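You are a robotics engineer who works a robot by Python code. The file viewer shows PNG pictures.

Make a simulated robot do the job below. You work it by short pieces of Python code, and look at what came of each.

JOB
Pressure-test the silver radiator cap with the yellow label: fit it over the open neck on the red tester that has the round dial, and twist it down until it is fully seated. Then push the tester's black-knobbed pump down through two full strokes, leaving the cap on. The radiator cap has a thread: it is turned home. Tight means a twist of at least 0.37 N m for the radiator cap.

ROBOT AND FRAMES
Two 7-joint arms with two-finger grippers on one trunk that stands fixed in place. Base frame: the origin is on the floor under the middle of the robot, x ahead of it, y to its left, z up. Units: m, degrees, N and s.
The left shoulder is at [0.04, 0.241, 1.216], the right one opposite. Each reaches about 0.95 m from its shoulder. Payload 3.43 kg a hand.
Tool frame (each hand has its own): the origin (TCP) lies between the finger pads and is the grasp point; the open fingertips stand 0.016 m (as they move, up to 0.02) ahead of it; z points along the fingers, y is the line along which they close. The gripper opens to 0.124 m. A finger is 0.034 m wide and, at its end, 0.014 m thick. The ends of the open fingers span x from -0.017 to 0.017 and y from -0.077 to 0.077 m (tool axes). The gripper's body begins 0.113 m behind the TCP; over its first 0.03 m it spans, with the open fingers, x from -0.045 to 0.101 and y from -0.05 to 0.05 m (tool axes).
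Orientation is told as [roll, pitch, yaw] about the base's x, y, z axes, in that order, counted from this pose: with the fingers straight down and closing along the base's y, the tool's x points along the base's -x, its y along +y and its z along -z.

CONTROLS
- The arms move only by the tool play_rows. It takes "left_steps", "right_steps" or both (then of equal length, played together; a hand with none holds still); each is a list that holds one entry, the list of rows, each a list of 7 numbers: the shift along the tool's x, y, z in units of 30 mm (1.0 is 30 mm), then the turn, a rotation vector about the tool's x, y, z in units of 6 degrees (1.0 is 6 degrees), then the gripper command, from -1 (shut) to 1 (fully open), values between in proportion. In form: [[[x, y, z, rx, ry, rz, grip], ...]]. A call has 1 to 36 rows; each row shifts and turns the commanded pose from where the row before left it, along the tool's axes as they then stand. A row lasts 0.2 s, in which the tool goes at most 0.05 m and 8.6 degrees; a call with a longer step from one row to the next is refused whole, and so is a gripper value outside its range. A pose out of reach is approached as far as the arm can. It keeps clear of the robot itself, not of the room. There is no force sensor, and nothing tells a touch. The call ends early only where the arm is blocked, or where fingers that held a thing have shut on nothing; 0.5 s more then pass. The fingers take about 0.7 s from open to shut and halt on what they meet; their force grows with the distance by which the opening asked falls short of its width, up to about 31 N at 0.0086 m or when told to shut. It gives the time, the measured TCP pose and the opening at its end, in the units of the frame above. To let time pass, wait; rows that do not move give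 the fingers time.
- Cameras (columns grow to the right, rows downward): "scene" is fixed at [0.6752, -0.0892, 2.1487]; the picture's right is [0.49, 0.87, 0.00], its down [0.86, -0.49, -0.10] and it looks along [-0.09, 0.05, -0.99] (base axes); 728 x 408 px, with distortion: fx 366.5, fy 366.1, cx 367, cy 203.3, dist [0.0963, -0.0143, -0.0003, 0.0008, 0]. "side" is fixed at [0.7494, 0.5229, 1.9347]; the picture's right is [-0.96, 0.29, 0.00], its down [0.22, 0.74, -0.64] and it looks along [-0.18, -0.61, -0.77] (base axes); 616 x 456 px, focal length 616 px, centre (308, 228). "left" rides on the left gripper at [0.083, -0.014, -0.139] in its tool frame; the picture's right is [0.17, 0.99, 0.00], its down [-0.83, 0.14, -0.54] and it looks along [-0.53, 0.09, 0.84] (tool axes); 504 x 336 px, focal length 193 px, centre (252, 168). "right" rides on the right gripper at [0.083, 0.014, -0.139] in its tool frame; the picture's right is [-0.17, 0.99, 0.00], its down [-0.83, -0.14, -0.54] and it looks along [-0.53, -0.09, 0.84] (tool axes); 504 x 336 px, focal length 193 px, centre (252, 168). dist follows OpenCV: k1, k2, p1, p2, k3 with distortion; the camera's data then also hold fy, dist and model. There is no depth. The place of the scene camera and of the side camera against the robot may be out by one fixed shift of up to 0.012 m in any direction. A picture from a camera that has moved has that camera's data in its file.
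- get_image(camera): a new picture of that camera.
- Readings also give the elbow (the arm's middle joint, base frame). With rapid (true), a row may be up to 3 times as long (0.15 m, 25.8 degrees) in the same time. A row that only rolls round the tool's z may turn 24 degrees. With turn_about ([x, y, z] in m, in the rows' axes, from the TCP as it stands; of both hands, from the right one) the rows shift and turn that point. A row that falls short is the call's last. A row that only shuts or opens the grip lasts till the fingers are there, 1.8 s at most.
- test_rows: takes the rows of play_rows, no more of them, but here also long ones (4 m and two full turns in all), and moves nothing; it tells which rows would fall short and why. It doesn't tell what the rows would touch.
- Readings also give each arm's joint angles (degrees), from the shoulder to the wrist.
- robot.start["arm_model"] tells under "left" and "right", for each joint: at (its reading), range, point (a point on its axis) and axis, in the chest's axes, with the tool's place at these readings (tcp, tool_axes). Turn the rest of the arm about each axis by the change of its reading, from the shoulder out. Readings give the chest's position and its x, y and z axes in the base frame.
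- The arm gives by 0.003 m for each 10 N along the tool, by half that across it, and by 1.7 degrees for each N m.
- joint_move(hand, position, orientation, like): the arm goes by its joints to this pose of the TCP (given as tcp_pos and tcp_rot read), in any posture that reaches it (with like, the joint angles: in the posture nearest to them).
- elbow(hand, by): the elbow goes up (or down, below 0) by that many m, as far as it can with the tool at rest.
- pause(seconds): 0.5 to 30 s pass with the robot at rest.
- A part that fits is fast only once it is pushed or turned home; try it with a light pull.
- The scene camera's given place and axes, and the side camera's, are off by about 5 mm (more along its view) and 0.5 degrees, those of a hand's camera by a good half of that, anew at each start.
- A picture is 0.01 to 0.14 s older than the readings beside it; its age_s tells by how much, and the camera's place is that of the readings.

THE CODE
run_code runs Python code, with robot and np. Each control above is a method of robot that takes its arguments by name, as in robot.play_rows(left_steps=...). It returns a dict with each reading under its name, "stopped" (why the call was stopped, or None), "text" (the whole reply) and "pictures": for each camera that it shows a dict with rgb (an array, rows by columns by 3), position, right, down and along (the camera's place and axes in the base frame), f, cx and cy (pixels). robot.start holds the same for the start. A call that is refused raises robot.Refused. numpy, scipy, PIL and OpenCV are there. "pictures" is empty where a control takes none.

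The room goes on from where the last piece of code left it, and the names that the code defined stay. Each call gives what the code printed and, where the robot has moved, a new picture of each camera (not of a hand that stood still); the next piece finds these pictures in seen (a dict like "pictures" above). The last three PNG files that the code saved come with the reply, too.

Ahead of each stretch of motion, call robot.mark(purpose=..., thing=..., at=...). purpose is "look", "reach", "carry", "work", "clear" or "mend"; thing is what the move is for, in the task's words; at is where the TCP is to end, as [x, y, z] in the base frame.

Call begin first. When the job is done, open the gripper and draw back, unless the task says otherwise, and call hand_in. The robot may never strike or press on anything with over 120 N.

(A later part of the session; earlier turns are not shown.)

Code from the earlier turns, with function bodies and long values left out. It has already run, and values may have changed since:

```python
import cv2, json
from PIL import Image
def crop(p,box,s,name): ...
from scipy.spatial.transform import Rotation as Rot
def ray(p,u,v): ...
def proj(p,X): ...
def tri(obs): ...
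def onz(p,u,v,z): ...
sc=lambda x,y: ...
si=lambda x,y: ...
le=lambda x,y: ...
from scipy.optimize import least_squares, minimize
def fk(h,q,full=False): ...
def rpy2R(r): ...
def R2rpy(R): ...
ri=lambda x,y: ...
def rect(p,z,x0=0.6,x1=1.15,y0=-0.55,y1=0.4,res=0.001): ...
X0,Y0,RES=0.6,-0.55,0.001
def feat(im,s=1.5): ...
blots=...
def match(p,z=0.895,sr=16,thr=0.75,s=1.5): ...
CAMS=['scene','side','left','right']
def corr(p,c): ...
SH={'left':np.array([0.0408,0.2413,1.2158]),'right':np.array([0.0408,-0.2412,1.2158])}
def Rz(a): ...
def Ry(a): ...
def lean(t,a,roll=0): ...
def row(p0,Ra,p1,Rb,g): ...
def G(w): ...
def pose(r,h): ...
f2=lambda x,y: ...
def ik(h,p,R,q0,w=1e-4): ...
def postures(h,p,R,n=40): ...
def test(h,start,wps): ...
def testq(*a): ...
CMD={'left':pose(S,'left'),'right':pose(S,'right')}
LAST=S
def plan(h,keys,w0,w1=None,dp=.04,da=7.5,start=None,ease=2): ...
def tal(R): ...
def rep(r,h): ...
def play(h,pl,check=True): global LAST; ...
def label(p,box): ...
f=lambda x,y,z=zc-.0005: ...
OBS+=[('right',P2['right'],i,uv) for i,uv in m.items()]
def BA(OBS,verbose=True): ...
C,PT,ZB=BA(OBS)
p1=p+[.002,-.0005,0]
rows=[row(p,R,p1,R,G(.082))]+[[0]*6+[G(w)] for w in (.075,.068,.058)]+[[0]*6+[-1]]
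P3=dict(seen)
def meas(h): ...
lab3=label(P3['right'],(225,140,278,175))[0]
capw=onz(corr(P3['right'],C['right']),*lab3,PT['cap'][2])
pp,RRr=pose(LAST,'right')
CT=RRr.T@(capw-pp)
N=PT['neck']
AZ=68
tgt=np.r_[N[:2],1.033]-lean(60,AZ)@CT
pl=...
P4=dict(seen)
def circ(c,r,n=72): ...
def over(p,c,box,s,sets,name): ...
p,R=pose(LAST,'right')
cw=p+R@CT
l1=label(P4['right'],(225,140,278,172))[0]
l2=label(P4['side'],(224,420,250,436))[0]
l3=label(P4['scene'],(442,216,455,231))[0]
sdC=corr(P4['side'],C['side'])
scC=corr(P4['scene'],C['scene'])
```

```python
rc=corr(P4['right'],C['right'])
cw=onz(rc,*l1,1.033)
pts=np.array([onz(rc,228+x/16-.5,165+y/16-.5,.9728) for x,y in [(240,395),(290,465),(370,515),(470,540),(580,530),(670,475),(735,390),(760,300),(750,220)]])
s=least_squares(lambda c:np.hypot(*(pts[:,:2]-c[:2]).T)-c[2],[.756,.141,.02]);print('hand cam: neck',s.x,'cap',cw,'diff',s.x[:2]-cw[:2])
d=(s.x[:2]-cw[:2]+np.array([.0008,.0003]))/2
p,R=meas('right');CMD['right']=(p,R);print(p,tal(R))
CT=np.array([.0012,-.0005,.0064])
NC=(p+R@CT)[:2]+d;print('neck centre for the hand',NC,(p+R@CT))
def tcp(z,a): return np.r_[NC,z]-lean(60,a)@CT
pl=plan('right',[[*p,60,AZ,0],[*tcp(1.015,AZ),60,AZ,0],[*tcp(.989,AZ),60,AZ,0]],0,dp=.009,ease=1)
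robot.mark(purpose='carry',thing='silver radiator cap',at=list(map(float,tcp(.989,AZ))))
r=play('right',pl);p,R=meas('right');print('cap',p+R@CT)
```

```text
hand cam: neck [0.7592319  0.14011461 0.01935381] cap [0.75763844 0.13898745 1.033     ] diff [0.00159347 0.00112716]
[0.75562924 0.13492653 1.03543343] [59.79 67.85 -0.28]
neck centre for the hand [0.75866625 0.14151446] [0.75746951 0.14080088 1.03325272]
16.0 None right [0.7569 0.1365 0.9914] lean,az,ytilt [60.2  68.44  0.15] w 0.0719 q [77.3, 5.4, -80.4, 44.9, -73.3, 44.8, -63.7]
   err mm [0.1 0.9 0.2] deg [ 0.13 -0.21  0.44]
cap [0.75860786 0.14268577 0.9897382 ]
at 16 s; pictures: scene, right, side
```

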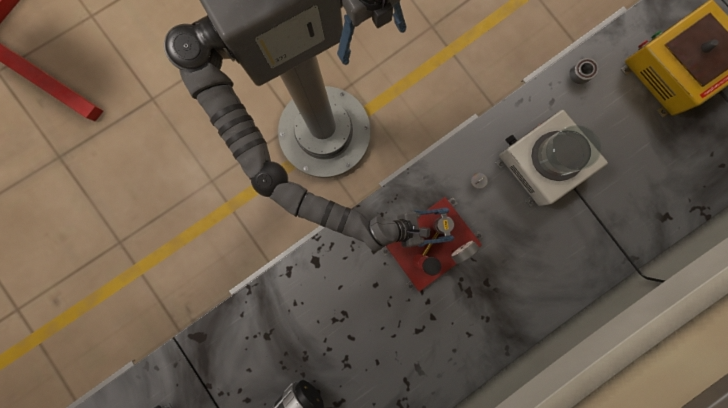

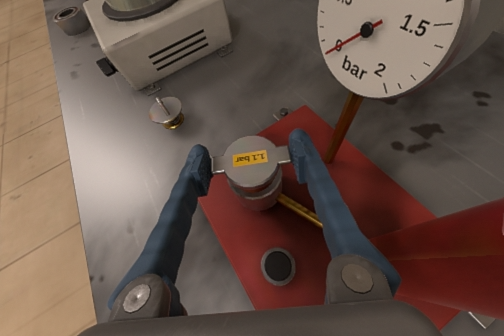

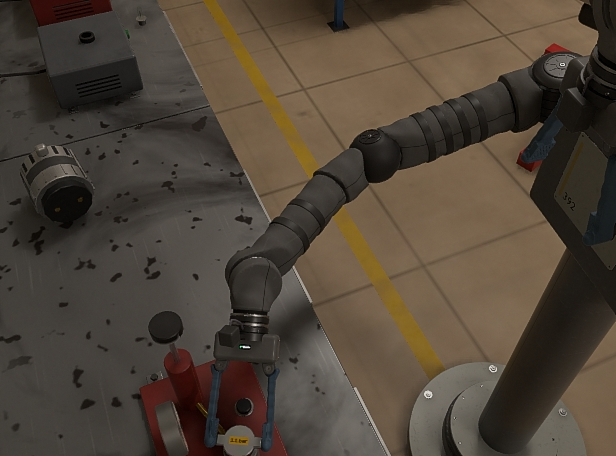

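```python
def capfix(P):
    l2=label(P['side'],(224,428,256,456))[0];l3=label(P['scene'],(436,217,453,233))[0]
    return tri([(sdC,*l2),(scC,*l3)]),l2.round(2),l3.round(2)
def pics(*names): return {n:robot.get_image(camera=n)['pictures'][n] for n in names}
P5=dict(seen);print(capfix(P5),label(P5['right'],(225,140,278,172))[0])
robot.mark(purpose='carry',thing='silver radiator cap',at=list(map(float,tcp(.982,AZ))))
NC=NC+[-.0005,-.0003]
pl=plan('right',[[*CMD['right'][0],60,AZ,0],[*tcp(.982,AZ),60,AZ,0]],0,dp=.0025,ease=0)
r=play('right',pl);p,R=meas('right');print('cap',p+R@CT)
P6=pics('side','scene','right');print(capfix(P6),label(P6['right'],(225,140,278,172))[0])
def strip(ps,box,s,name):
    ims=[np.array(Image.fromarray(p['rgb']).crop(box).resize(((box[2]-box[0])*s,(box[3]-box[1])*s),Image.BICUBIC)) for p in ps]
    Image.fromarray(np.hstack(ims)).save(name)
strip([P5['right'],P6['right']],(205,125,305,225),8,'a.png')
strip([P5['side'],P6['side']],(200,410,280,456),10,'b.png')
```

```text
((array([0.7573, 0.1422, 0.9881]), [0.0001, 0.0001]), array([238.5 , 440.09]), array([445.34, 224.33])) [249.36968175 158.02016466]
16.9 None right [0.7569 0.1365 0.9913] lean,az,ytilt [60.6  68.25  0.2 ] w 0.0719 q [77.0, 5.4, -80.0, 44.7, -73.1, 44.7, -64.3]
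   err mm [0.6 1.2 7.1] deg [ 0.48 -0.41  0.25]
cap [0.75906104 0.14237913 0.98938152]
((array([0.7573, 0.1422, 0.9881]), [0.0001, 0.0001]), array([238.54, 440.1 ]), array([445.34, 224.32])) [249.39428511 157.96853584]
at 17 s; pictures: scene, side, a.png, b.png
```

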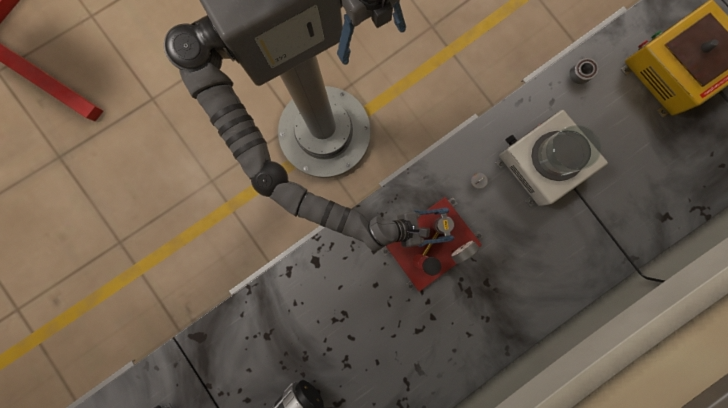

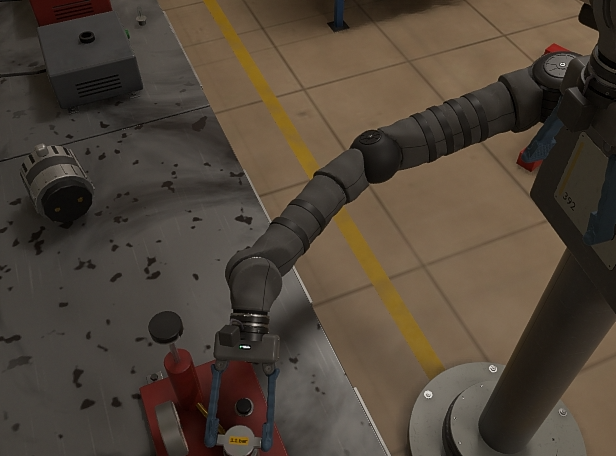

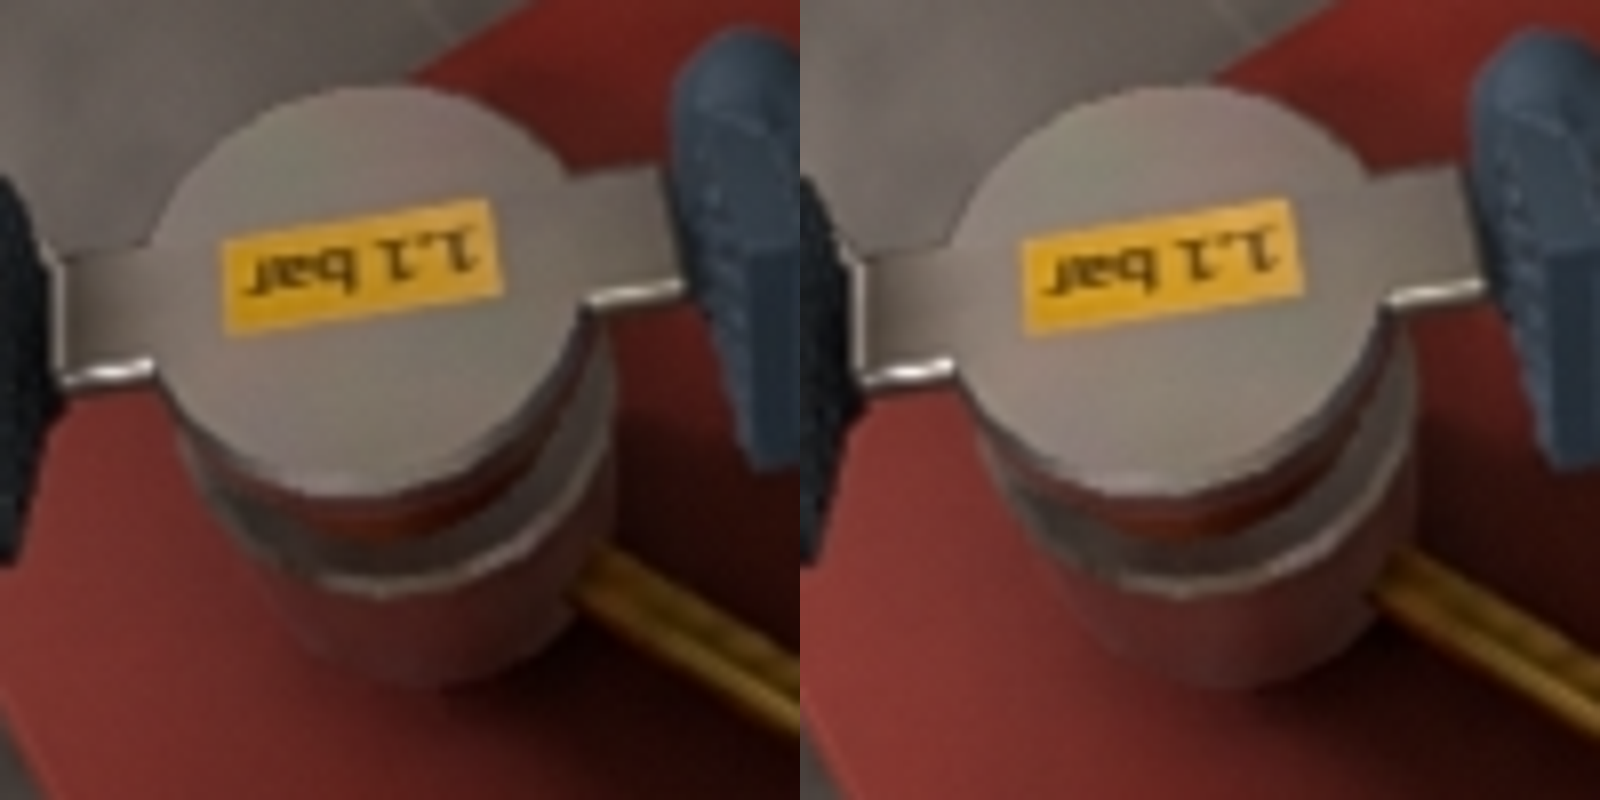

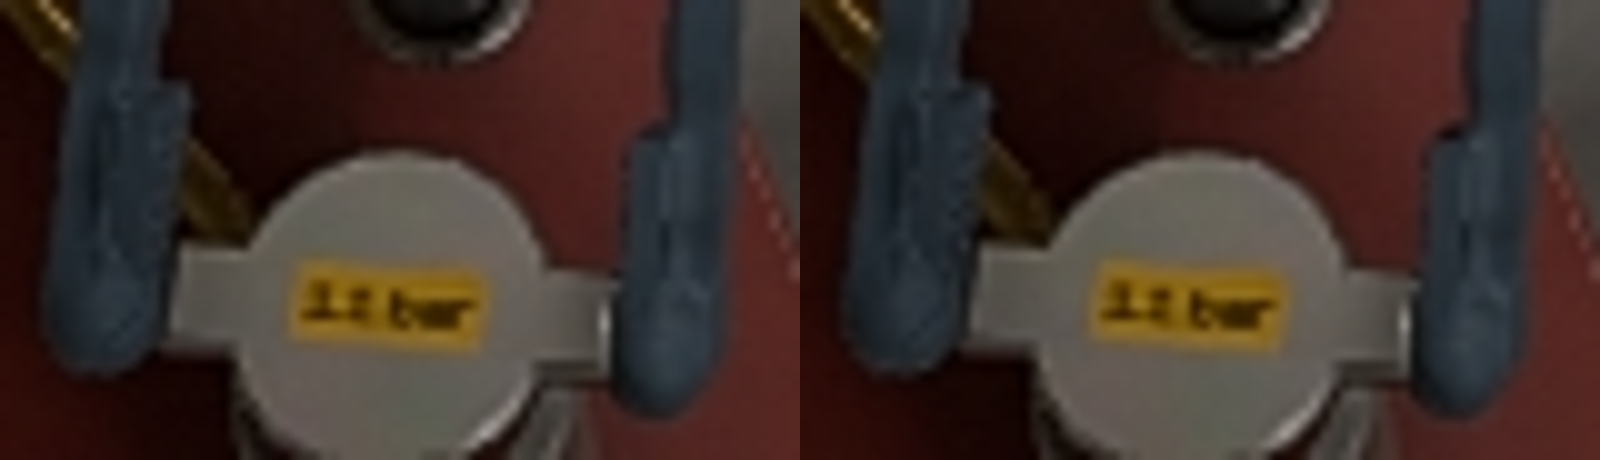

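```python
def twist(h,fn,t,a0,a1,z0,z1,step=5,g=-1):
    n=int(np.ceil(abs(a1-a0)/step));p,R=CMD[h];rows=[]
    for s in np.arange(1,n+1)/n:
        a=a0+(a1-a0)*s;q=fn(z0+(z1-z0)*s,a);B=lean(t,a);rows.append(row(p,R,q,B,g));p,R=q,B
    return rows,(p,R)
robot.mark(purpose='work',thing='silver radiator cap',at=list(map(float,tcp(.985,25))))
r=play('right',twist('right',tcp,60,68,60,.9855,.9855,4));p,R=meas('right');c=p+R@CT;print('cap',c)
if c[2]<.9912 and not r['stopped']:
    r=play('right',twist('right',tcp,60,60,25,.9855,.9855,5));p,R=meas('right');print('cap',p+R@CT)
P7=pics('side','scene','right');print(capfix(P7),label(P7['right'],(225,140,278,172))[0])
strip([P6['right'],P7['right']],(205,125,305,225),8,'a.png')
```

```text
17.9 None right [0.7556 0.1358 0.9932] lean,az,ytilt [60.7  60.44  0.15] w 0.0719 q [79.2, 9.1, -87.5, 55.5, -80.6, 31.6, -39.1]
   err mm [0.1 0.2 5.5] deg [ 0.53 -0.48  0.44]
cap [0.75874499 0.14160162 0.99048484]
19.8 None right [0.7541 0.1402 0.9921] lean,az,ytilt [60.7  25.65  0.2 ] w 0.0719 q [84.3, 4.9, -98.9, 71.4, -163.7, 50.2, 59.7]
   err mm [1.3 2.  4.4] deg [ 0.12 -0.72  0.65]
cap [0.75955305 0.14272616 0.98955551]
((array([0.7574, 0.1424, 0.9874]), [0.0, 0.0]), array([238.49, 440.37]), array([445.35, 224.34])) [249.76223204 158.13385783]
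at 20 s; pictures: scene, right, side, a.png
```

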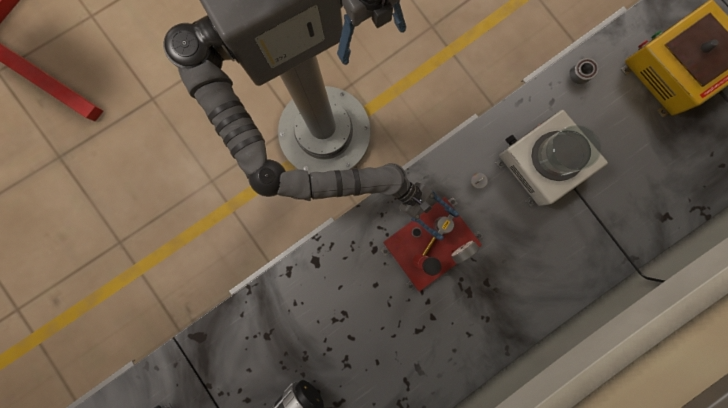

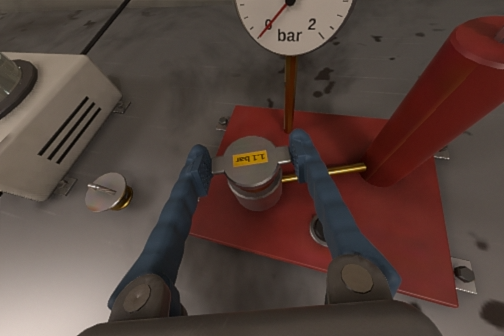

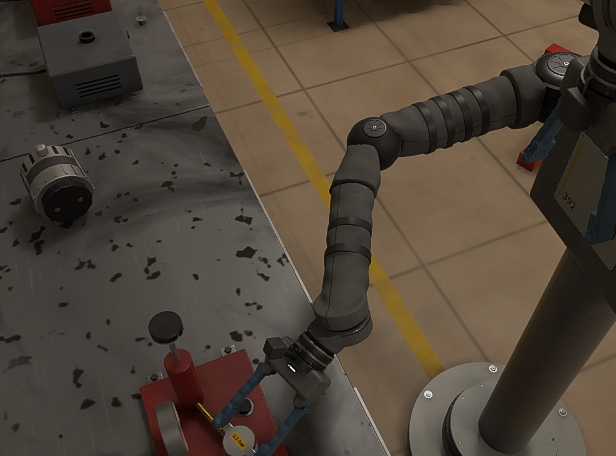

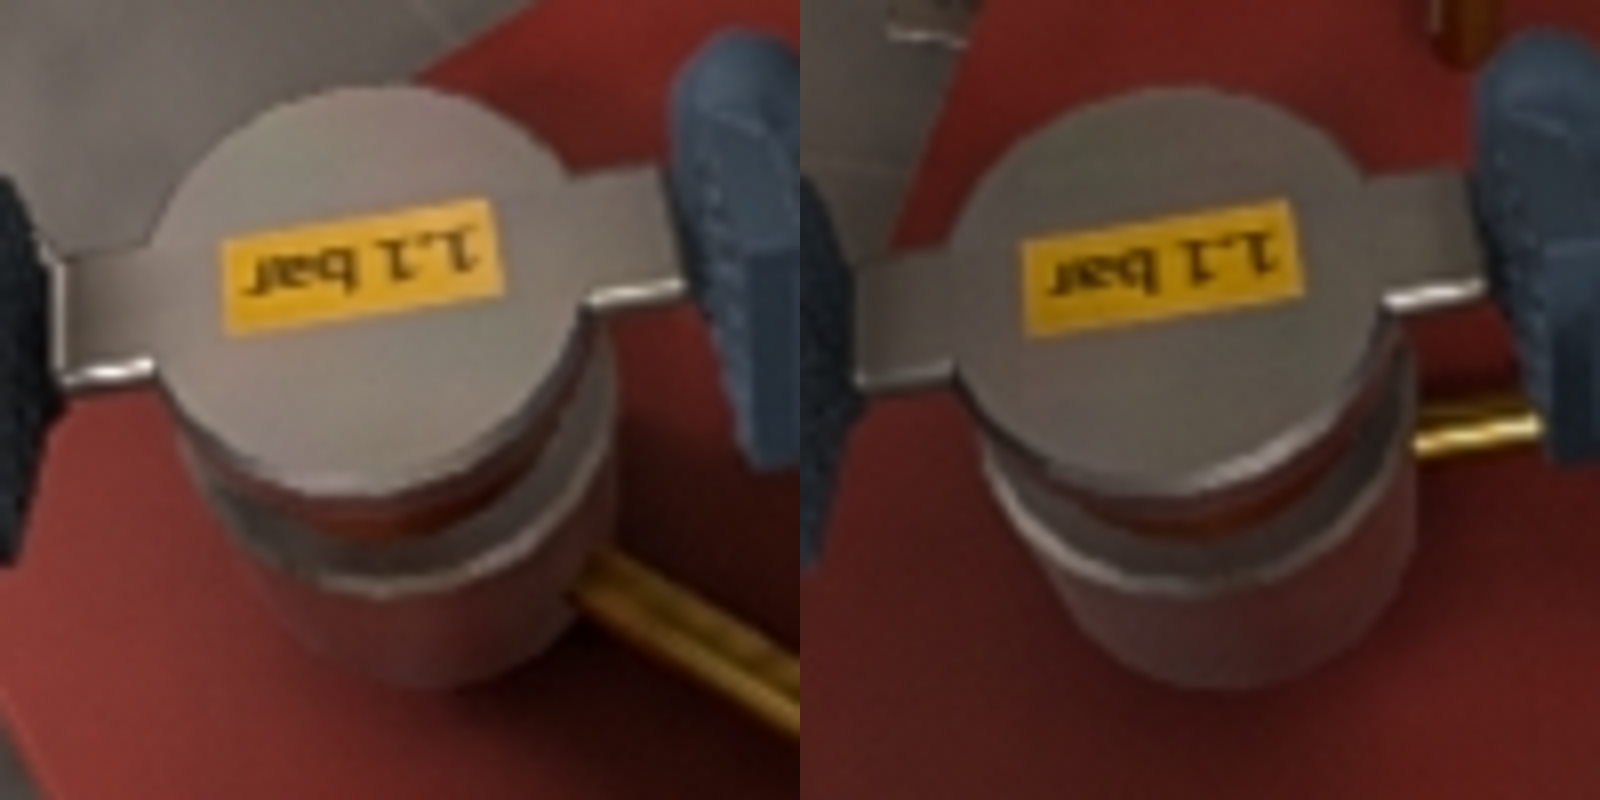

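```python
NC=NC+[.0005,.0005]
for a1 in (-18,-15,-12,-5,5):
    pl=twist('right',tcp,60,25,a1,.9865,.9862,4)
    t=robot.test_rows(right_steps=[pl[0]])['text'];print(a1,t,np.linalg.norm(pl[1][0]-.245*pl[1][1][:,2]-SH['right']))
q=np.array(LAST['right_joint angles'])
for a in range(20,-20,-5):
    q,e=ik('right',tcp(.988,a),lean(60,a),q);print(a,q.round(0),round(e,4),fk('right',q,True)[2][3].round(3))
```

```text
-18 every row is in reach 0.6881895723905607
-15 every row is in reach 0.6786616572104746
-12 every row is in reach 0.6695305666186798
-5 every row is in reach 0.6500033607368887
5 every row is in reach 0.6272842420009859
20 [  88.    2. -105.   71. -164.   55.   67.] 0.0 [ 0.407 -0.222  1.195]
15 [  90.   -1. -108.   69. -164.   60.   72.] 0.0 [ 0.406 -0.203  1.207]
10 [  91.   -4. -110.   67. -164.   65.   74.] 0.0 [ 0.404 -0.184  1.211]
5 [  91.   -8. -111.   64. -164.   69.   75.] 0.0 [ 0.4   -0.164  1.212]
0 [  91.  -11. -112.   60. -163.   74.   76.] 0.0 [ 0.395 -0.143  1.212]
-5 [  91.  -15. -113.   55. -162.   78.   76.] 0.0 [ 0.388 -0.121  1.208]
-10 [  90.  -19. -113.   48. -161.   81.   75.] 0.0 [ 0.379 -0.097  1.203]
-15 [  88.  -23. -112.   40. -162.   84.   73.] 0.0 [ 0.366 -0.071  1.191]
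at 20 s; pictures: scene, side
```

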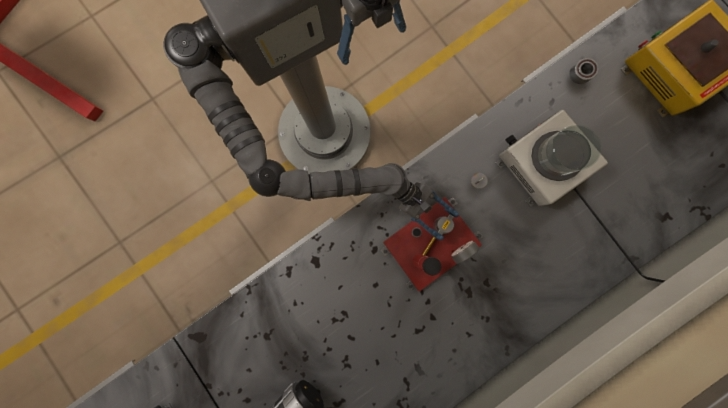

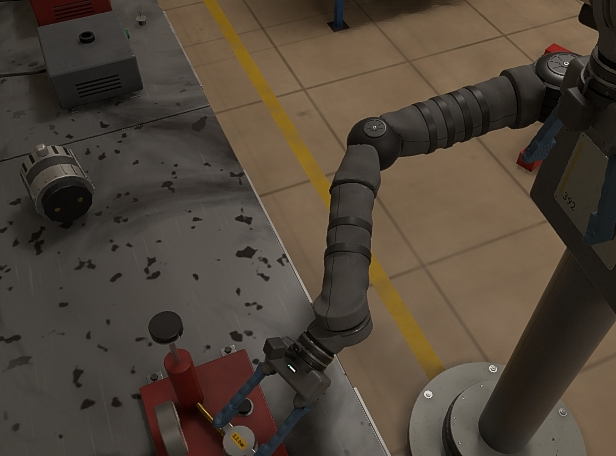

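```python
robot.mark(purpose='work',thing='silver radiator cap',at=list(map(float,tcp(.988,-14))))
r=play('right',twist('right',tcp,60,25,-14,.9865,.9862,4.5));p,R=meas('right');print('cap',p+R@CT,tal(R))
P8=pics('side','scene','right');print(capfix(P8),label(P8['right'],(225,140,278,172))[0])
strip([P6['right'],P8['right']],(205,125,305,225),8,'a.png')
```

```text
22.1 None right [0.7519 0.1438 0.9908] lean,az,ytilt [ 60.6  -12.77   0.1 ] w 0.0719 q [91.6, -22.8, -120.0, 43.2, -153.6, 79.7, 77.3]
   err mm [-0.7  1.1  2.4] deg [-0.23 -0.56  1.23]
cap [0.75885484 0.1429718  0.98891924] [ 60.59 -12.81   0.11]
((array([0.7593, 0.141 , 0.9933]), [0.0027, 0.0027]), array([235.02, 438.78]), array([445.3 , 224.22])) [249.69313759 158.22806322]
at 22 s; pictures: scene, right, side, a.png
```

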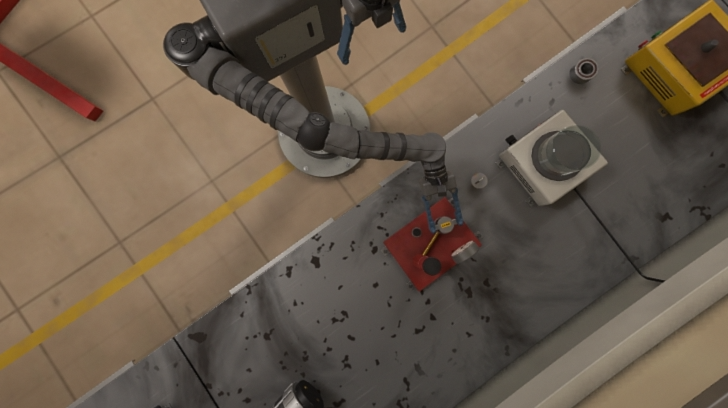

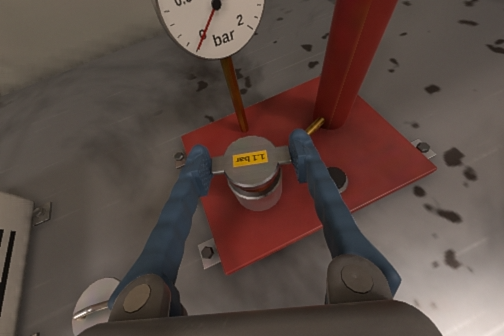

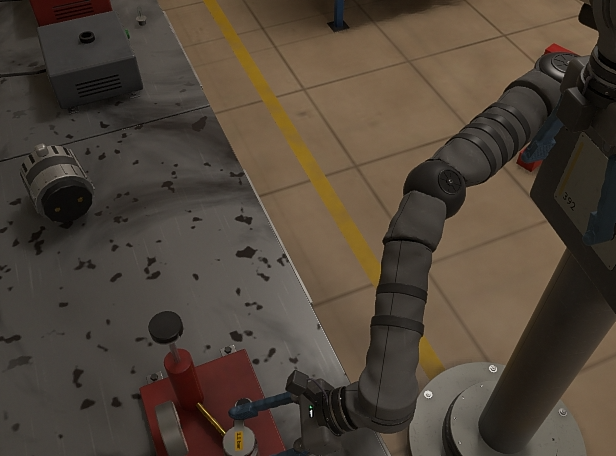

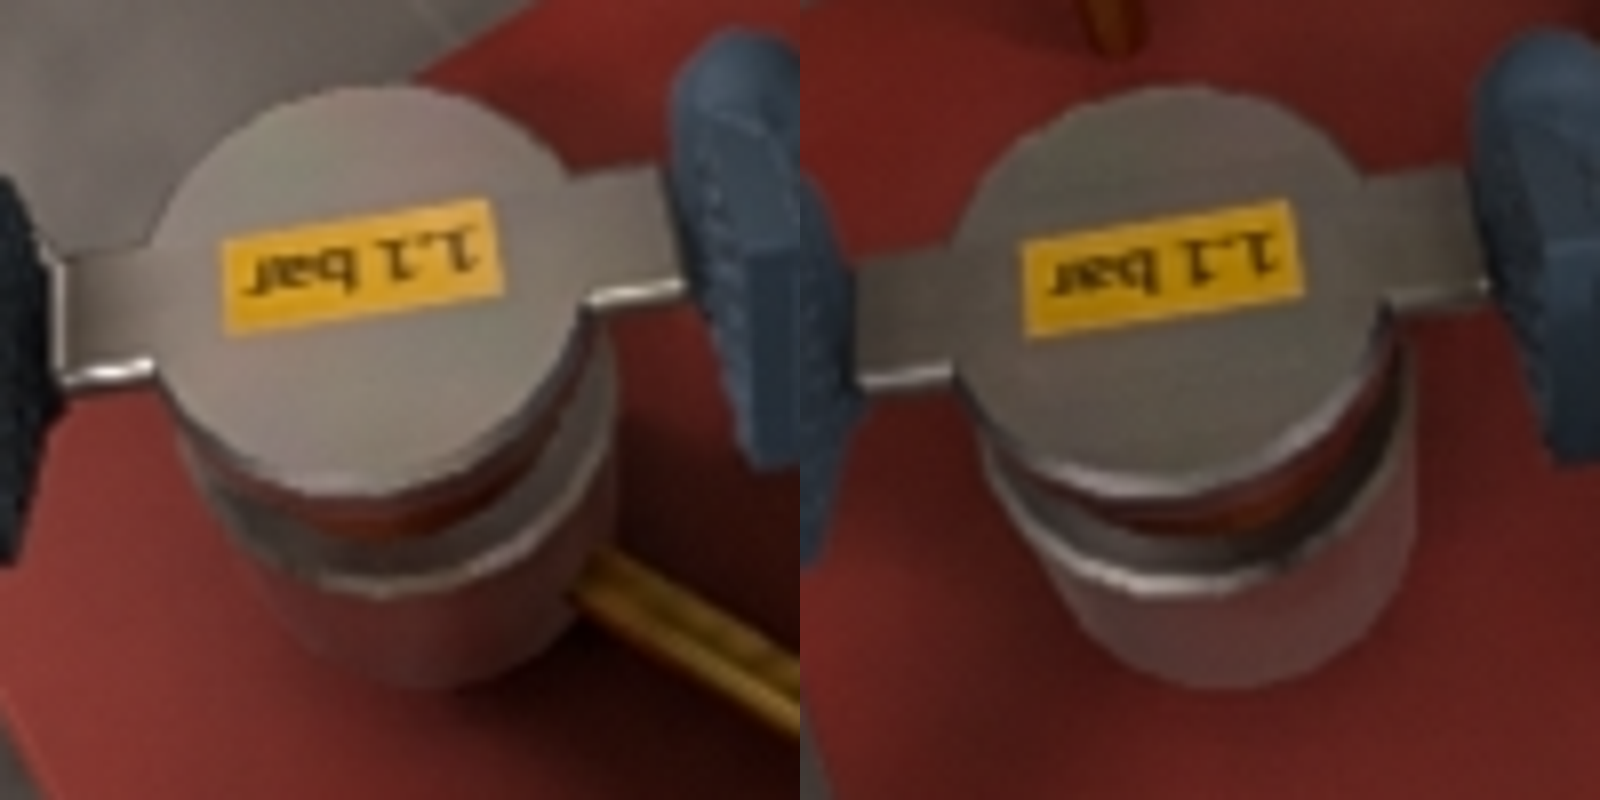

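```python
def capfix(P):
    l2=label(P['side'],(228,431,250,452))[0];l3=label(P['scene'],(438,218,453,231))[0]
    return tri([(sdC,*l2),(scC,*l3)]),l2.round(2),l3.round(2)
for P in (P6,P7,P8): print(capfix(P))
p,R=CMD['right'];p1=p+[0,0,.002]
pre=[row(p,R,p1,R,G(.085)),[0]*6+[G(.1)]]
rows,end=plan('right',[[*p1,60,-14,0],[.715,.145,1.035,56,-8,0],[.64,.02,1.10,42,10,0],[.60,-.25,1.13,30,5,0]],.1,.1,start=(p1,R))
robot.mark(purpose='clear',thing='silver radiator cap',at=[.60,-.25,1.13])
r=play('right',(pre+rows,end))
```

```text
((array([0.7572, 0.1422, 0.988 ]), [0.0, 0.0]), array([238.53, 440.09]), array([445.32, 224.31]))
((array([0.7574, 0.1424, 0.9874]), [0.0001, 0.0001]), array([238.49, 440.37]), array([445.36, 224.35]))
((array([0.7572, 0.1424, 0.9871]), [0.0002, 0.0002]), array([238.49, 440.45]), array([445.28, 224.22]))
26.2 None right [ 0.5997 -0.2522  1.1285] lean,az,ytilt [30.3   5.15 -0.26] w 0.0994 q [122.6, 52.3, -111.4, 109.4, -116.8, 81.4, 29.5]
   err mm [-0.3 -2.2 -1.5] deg [ 0.28 -0.28  0.15]
at 26 s; pictures: scene, right, side
```

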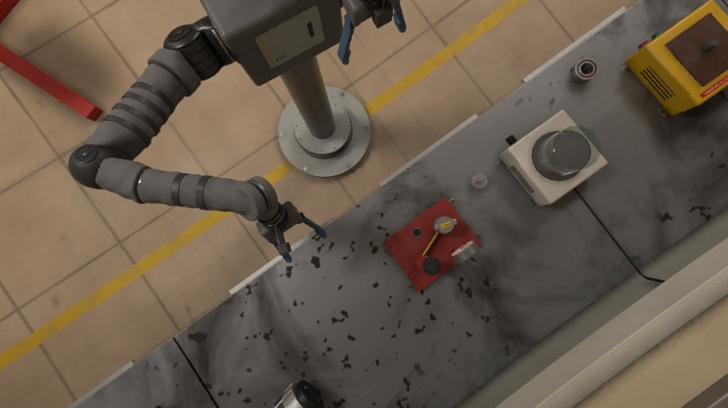

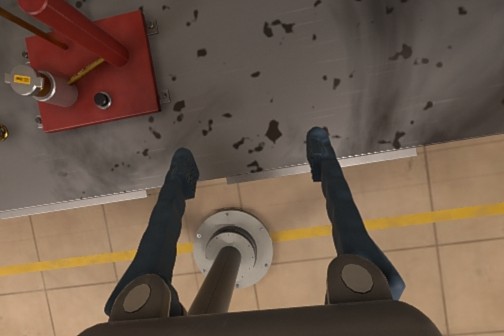

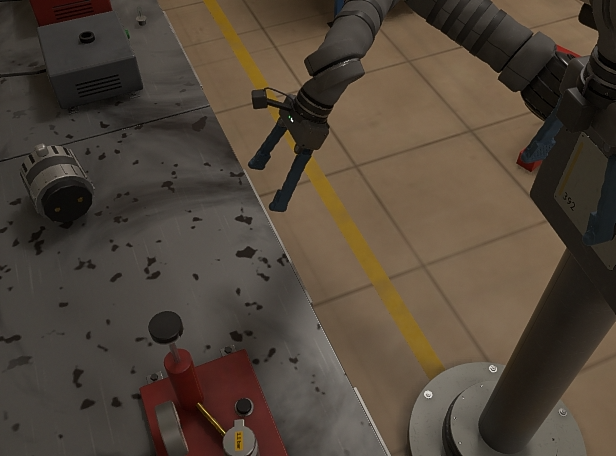

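```python
P9=dict(seen);print(capfix(P9))
NL=np.array([.7582,.1424]);TL=30
def tcpL(z,a): return np.r_[NL,z]+Rz(a)@[-.003,0,0]
CMD['left']=meas('left');p=CMD['left'][0]
g=tcpL(.990,56)
pl=plan('left',[[*p,0,0,-180],[.56,.14,1.27,16,30,-75],[*(g+[-.025,-.01,.07]),29,54,-4],[*g,TL,56,0]],.124,.085,da=8.2,dp=.035,ease=2)
print(len(pl[0]))
print(test('left',CMD['left'],[([.56,.14,1.27],lean(16,30,-75)),(g+[-.025,-.01,.07],lean(29,54,-4))]+[(tcpL(.99,a),lean(TL,a)) for a in (56,40,20,0,-20,-40,-55,-70)]))
robot.mark(purpose='reach',thing='silver radiator cap',at=list(map(float,g)))
r=play('left',pl)
```

```text
((array([0.7573, 0.1427, 0.9872]), [0.0002, 0.0002]), array([238.48, 440.6 ]), array([445.38, 224.19]))
33
every row is in reach
33.3 None left [0.7563 0.1404 0.9909] lean,az,ytilt [29.9  55.95 -0.09] w 0.0861 q [92.5, 1.2, -100.8, 39.3, -143.6, 106.1, 61.7]
   err mm [-0.2  0.5  0.9] deg [-0.03  0.13 -0.05]
at 33 s; pictures: scene, left, side
```

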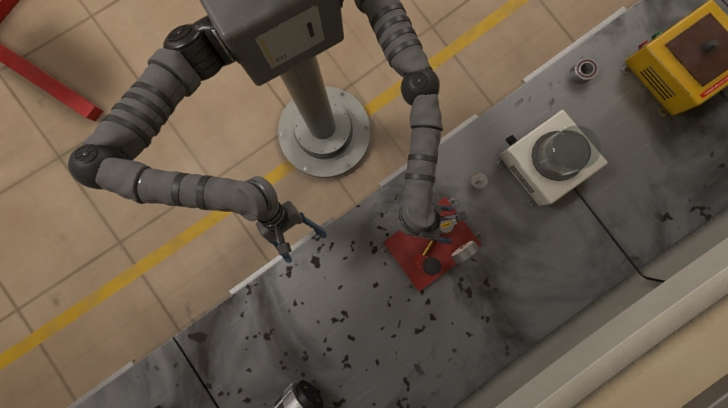

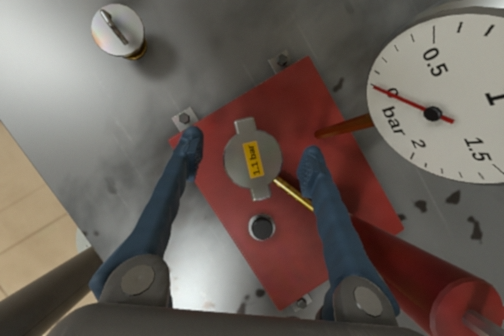

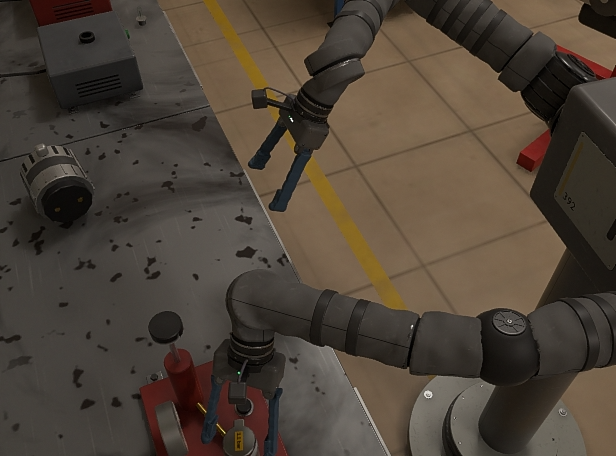

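```python
P10=dict(seen)
l=label(P10['left'],(232,130,275,188))[0];lc=corr(P10['left'],C['left']);print(l,onz(lc,*l,.9875))
p,R=meas('left');print(p,pose(LAST,'left')[0])
pc=np.array(P10['left']['position']);print('cam implied tcp',pc-R@np.array([.083,-.014,-.139]))
# in tool frame
tc={'position':np.array([.083,-.014,-.139]),'f':193.,'cx':252.,'cy':168.}
al=-tc['position']*0+np.array([-.5314,.0896,.8424]);rt=np.cross([0,0,1.],al);rt=-rt/np.linalg.norm(rt);tc.update(along=al/np.linalg.norm(al),right=rt,down=np.cross(al,rt));print(tc)
def labang(pic,box=(225,130,280,190)):
    c,h=label(pic,box);q=corr(tc,C['left']);Rn=lean(TL,0)
    q={**q,**{k:Rn@q[k] for k in('position','right','down','along')}}
    W=np.array([onz(q,*u,-.003)[:2] for u in h]).astype(np.float32)*1000;M=cv2.moments(W)
    return np.round([M['m10']/M['m00'],M['m01']/M['m00'],np.degrees(.5*np.arctan2(2*M['mu11'],M['mu20']-M['mu02'])),M['m00']],2)
print(labang(P10['left']))
crop(P10['left'],(165,105,345,215),6,'a.png');crop(P10['side'],(190,385,290,456),10,'b.png')
```

```text
[252.88521844 159.15350594] [0.75902593 0.14263617 0.9875    ]
[0.7571214  0.14136604 0.99090466] [0.7563 0.1404 0.9909]
cam implied tcp [0.75743549 0.14183012 0.99060537]
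{'position': array([ 0.083, -0.014, -0.139]), 'f': 193.0, 'cx': 252.0, 'cy': 168.0, 'along': array([-0.53138622,  0.08959768,  0.84237815]), 'right': array([ 0.16626435,  0.98608122, -0.        ]), 'down': array([-0.83067482,  0.14006109, -0.53890084])}
[  1.52  -0.53  21.62 342.99]
at 33 s; pictures: a.png, b.png
```

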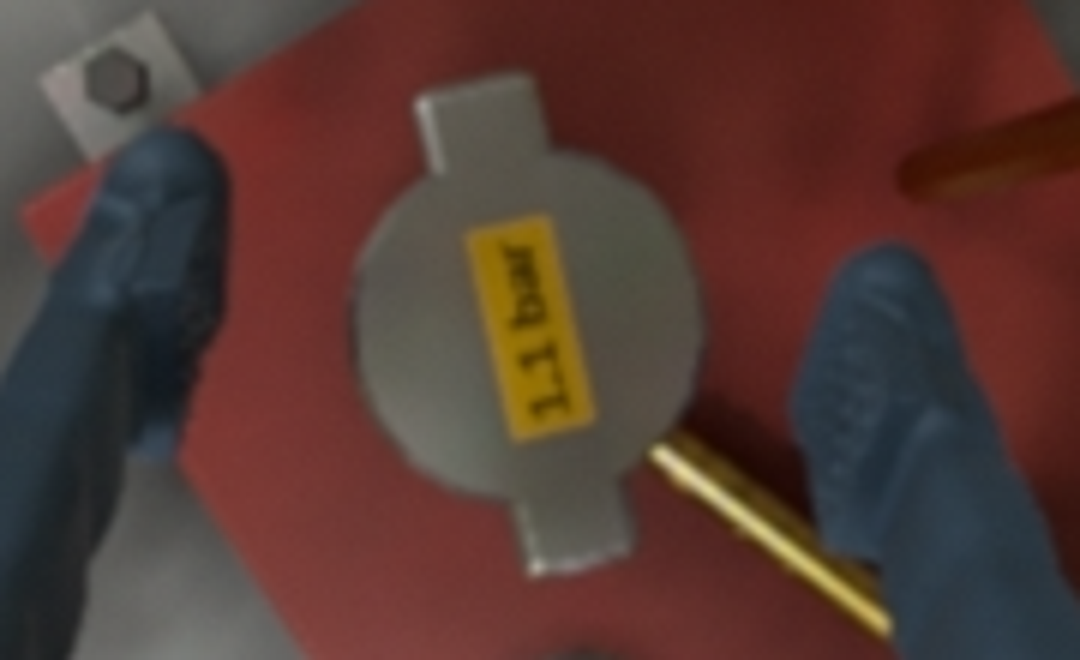

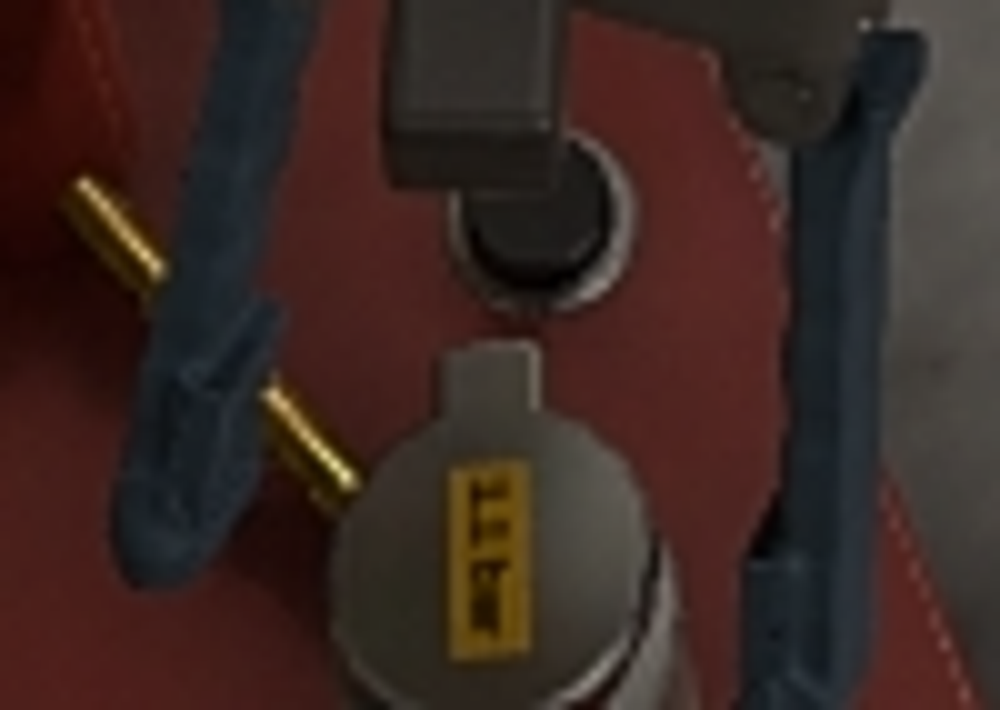

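```python
NL=(CMD['left'][0]+Rz(56)@[.002,-.0005,0])[:2];print(NL)
def tcpL(z,a): return np.r_[NL,z]+Rz(a)@[-.002,0,0]
p,R=CMD['left'];ZL=.9885;p1=tcpL(ZL,56)
robot.mark(purpose='reach',thing='silver radiator cap',at=list(map(float,p1)))
r=play('left',([row(p,R,p1,R,G(.068)),[0]*6+[G(.054)],[0]*6+[-1]],(p1,R)))
def state():
    P=pics('left','side','scene');la=labang(P['left']);p,R=meas('left')
    lag=np.degrees(Rot.from_matrix(R@CMD['left'][1].T).as_rotvec())[2]
    print('   label in hand',la,'lag',round(lag,2),'cap az',round(tal(R)[1]+la[2]-90,1),'side',capfix(P)[1]);return P,la,lag
Pa,la0,lag0=state()
robot.mark(purpose='work',thing='silver radiator cap',at=list(map(float,tcpL(.987,-70))))
A=56
for a in (38,-16,-70):
    z=ZL-.0006
    r=play('left',twist('left',tcpL,TL,A,a,ZL,z,6));A=a;ZL=z
    Pb,la,lag=state()
    if r['stopped'] or lag-lag0>1 or abs(la[2]-la0[2])>2.5: break
strip([Pa['left'],Pb['left']],(190,105,320,215),6,'a.png')
```

```text
[0.75805533 0.14129137]
35.0 None left [0.7567 0.1406 0.9886] lean,az,ytilt [30.  55.8  0. ] w 0.0518 q [92.3, 1.1, -100.8, 39.3, -143.6, 105.8, 61.9]
   err mm [-0.2  1.   0.1] deg [-0.   0.  -0.2]
   label in hand [-8.0000e-02 -4.4700e+00  3.9310e+01  5.5286e+02] lag -0.21 cap az 5.1 side [238.43 440.78]
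36.2 None left [0.7588 0.1419 0.9881] lean,az,ytilt [30.41 39.2   0.52] w 0.0513 q [92.8, 10.8, -99.1, 56.7, -143.6, 98.3, 58.4]
   err mm [2.3 1.8 0.2] deg [-0.15 -0.64  1.2 ]
   label in hand [4.3000e-01 1.6000e-01 2.9470e+01 3.5665e+02] lag 1.19 cap az -21.3 side [238.39 440.77]
at 36 s; pictures: scene, left, side, a.png
```

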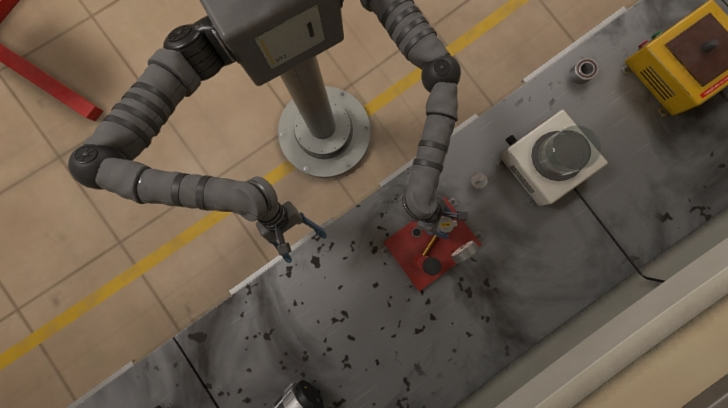

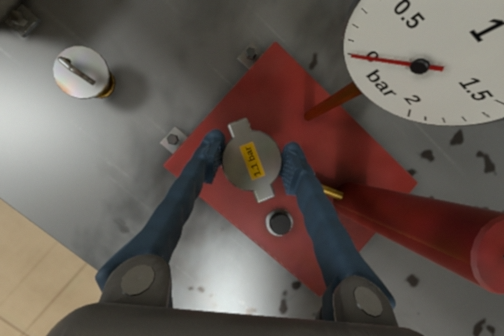

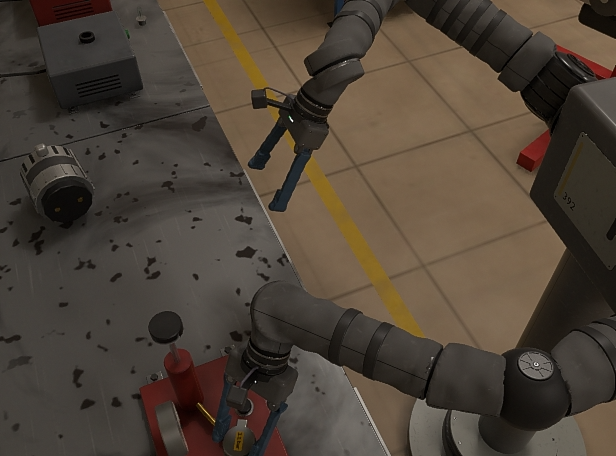

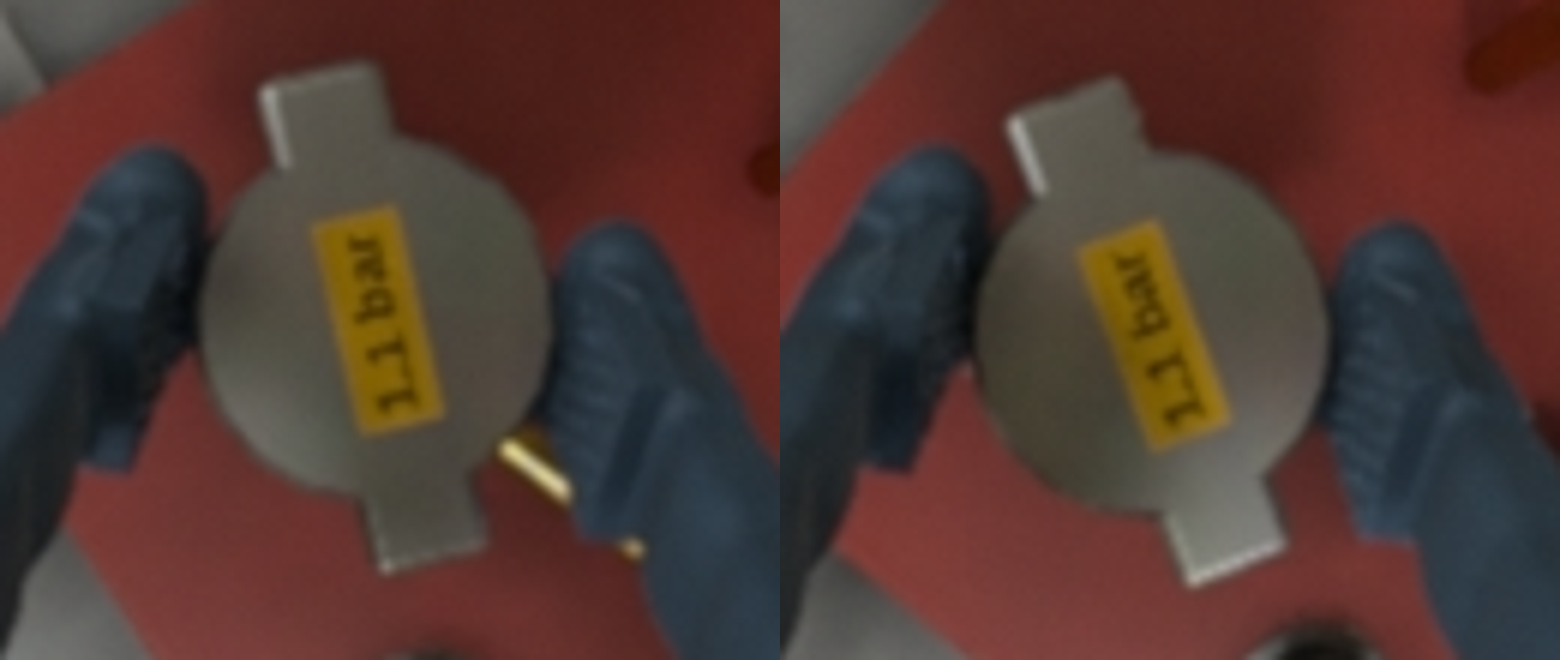

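```python
def label(p,box):
    a=p['rgb'][box[1]:box[3],box[0]:box[2]].astype(np.float32);s=8
    a=cv2.resize(a,None,fx=s,fy=s,interpolation=cv2.INTER_CUBIC);y=a[...,1]-a[...,2]
    mk=(y>(np.percentile(y,97)+np.median(y))/2).astype(np.uint8)
    mk=cv2.morphologyEx(mk,cv2.MORPH_CLOSE,np.ones((9,9),np.uint8))
    n,lb,st,_=cv2.connectedComponentsWithStats(mk);mk=(lb==1+st[1:,4].argmax()).astype(np.uint8)
    pts=cv2.convexHull(cv2.findNonZero(mk));M=cv2.moments(pts)
    return np.array([box[0]+(M['m10']/M['m00']+.5)/s-.5,box[1]+(M['m01']/M['m00']+.5)/s-.5]),(pts[:,0]+.5)/s-.5+box[:2]
def sideang(P):
    c,h=label(P['side'],(224,428,254,455));W=np.array([onz(sdC,*u,.987)[:2] for u in h]);W=((W-W.mean(0))*1000).astype(np.float32);M=cv2.moments(W)
    return round((np.degrees(.5*np.arctan2(2*M['mu11'],M['mu20']-M['mu02'])))%180-90,1),c.round(2)
for P in (P6,P7,P8,P9,Pa,Pb): print(sideang(P))
print(labang(Pa['left']),labang(Pb['left']))
NL=NL+[.0017,.0012]
robot.mark(purpose='work',thing='silver radiator cap',at=list(map(float,tcpL(ZL,33))))
r=play('left',twist('left',tcpL,TL,38,33,ZL,ZL-.0005,2.5));A=33;ZL-=.0005
Pc,la,lag=state();print(sideang(Pc))
rc=corr(P4['right'],C['right']);cw=onz(rc,*l1,1.033)
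over(P4['right'],C['right'],(215,130,295,215),12,[(circ(cw,.0255),(0,255,255)),(circ(cw-[0,0,.010],.0255),(0,255,0)),(circ(cw-[0,0,.014],.0255),(255,0,255))],'a.png')
Pr=pics('right');crop(Pr['right'],(0,50,90,120),12,'b.png');crop(P9['right'],(0,50,90,120),12,'c.png')
```

```text
(np.float64(69.1), array([238.54, 440.09]))
(np.float64(25.9), array([238.51, 440.36]))
(np.float64(-13.2), array([238.49, 440.44]))
(np.float64(-12.3), array([238.49, 440.55]))
(np.float64(-12.1), array([238.42, 440.76]))
(np.float64(-20.7), array([238.4 , 440.78]))
[ 2.5200e+00 -6.0000e-02  2.1970e+01  3.5716e+02] [4.2000e-01 1.5000e-01 2.9410e+01 3.5971e+02]
37.0 None left [0.7584 0.1421 0.9879] lean,az,ytilt [30.3  34.35  0.26] w 0.0508 q [92.8, 12.6, -98.7, 59.3, -142.9, 96.3, 55.6]
   err mm [0.3 0.7 0.5] deg [-0.05 -0.39  1.35]
   label in hand [ 8.4000e-01 -1.5000e-01  3.4190e+01  3.5673e+02] lag 1.4 cap az -21.4 side [238.36 440.67]
(np.float64(-20.4), array([238.38, 440.77]))
at 37 s; pictures: scene, left, side, a.png, b.png, c.png
```

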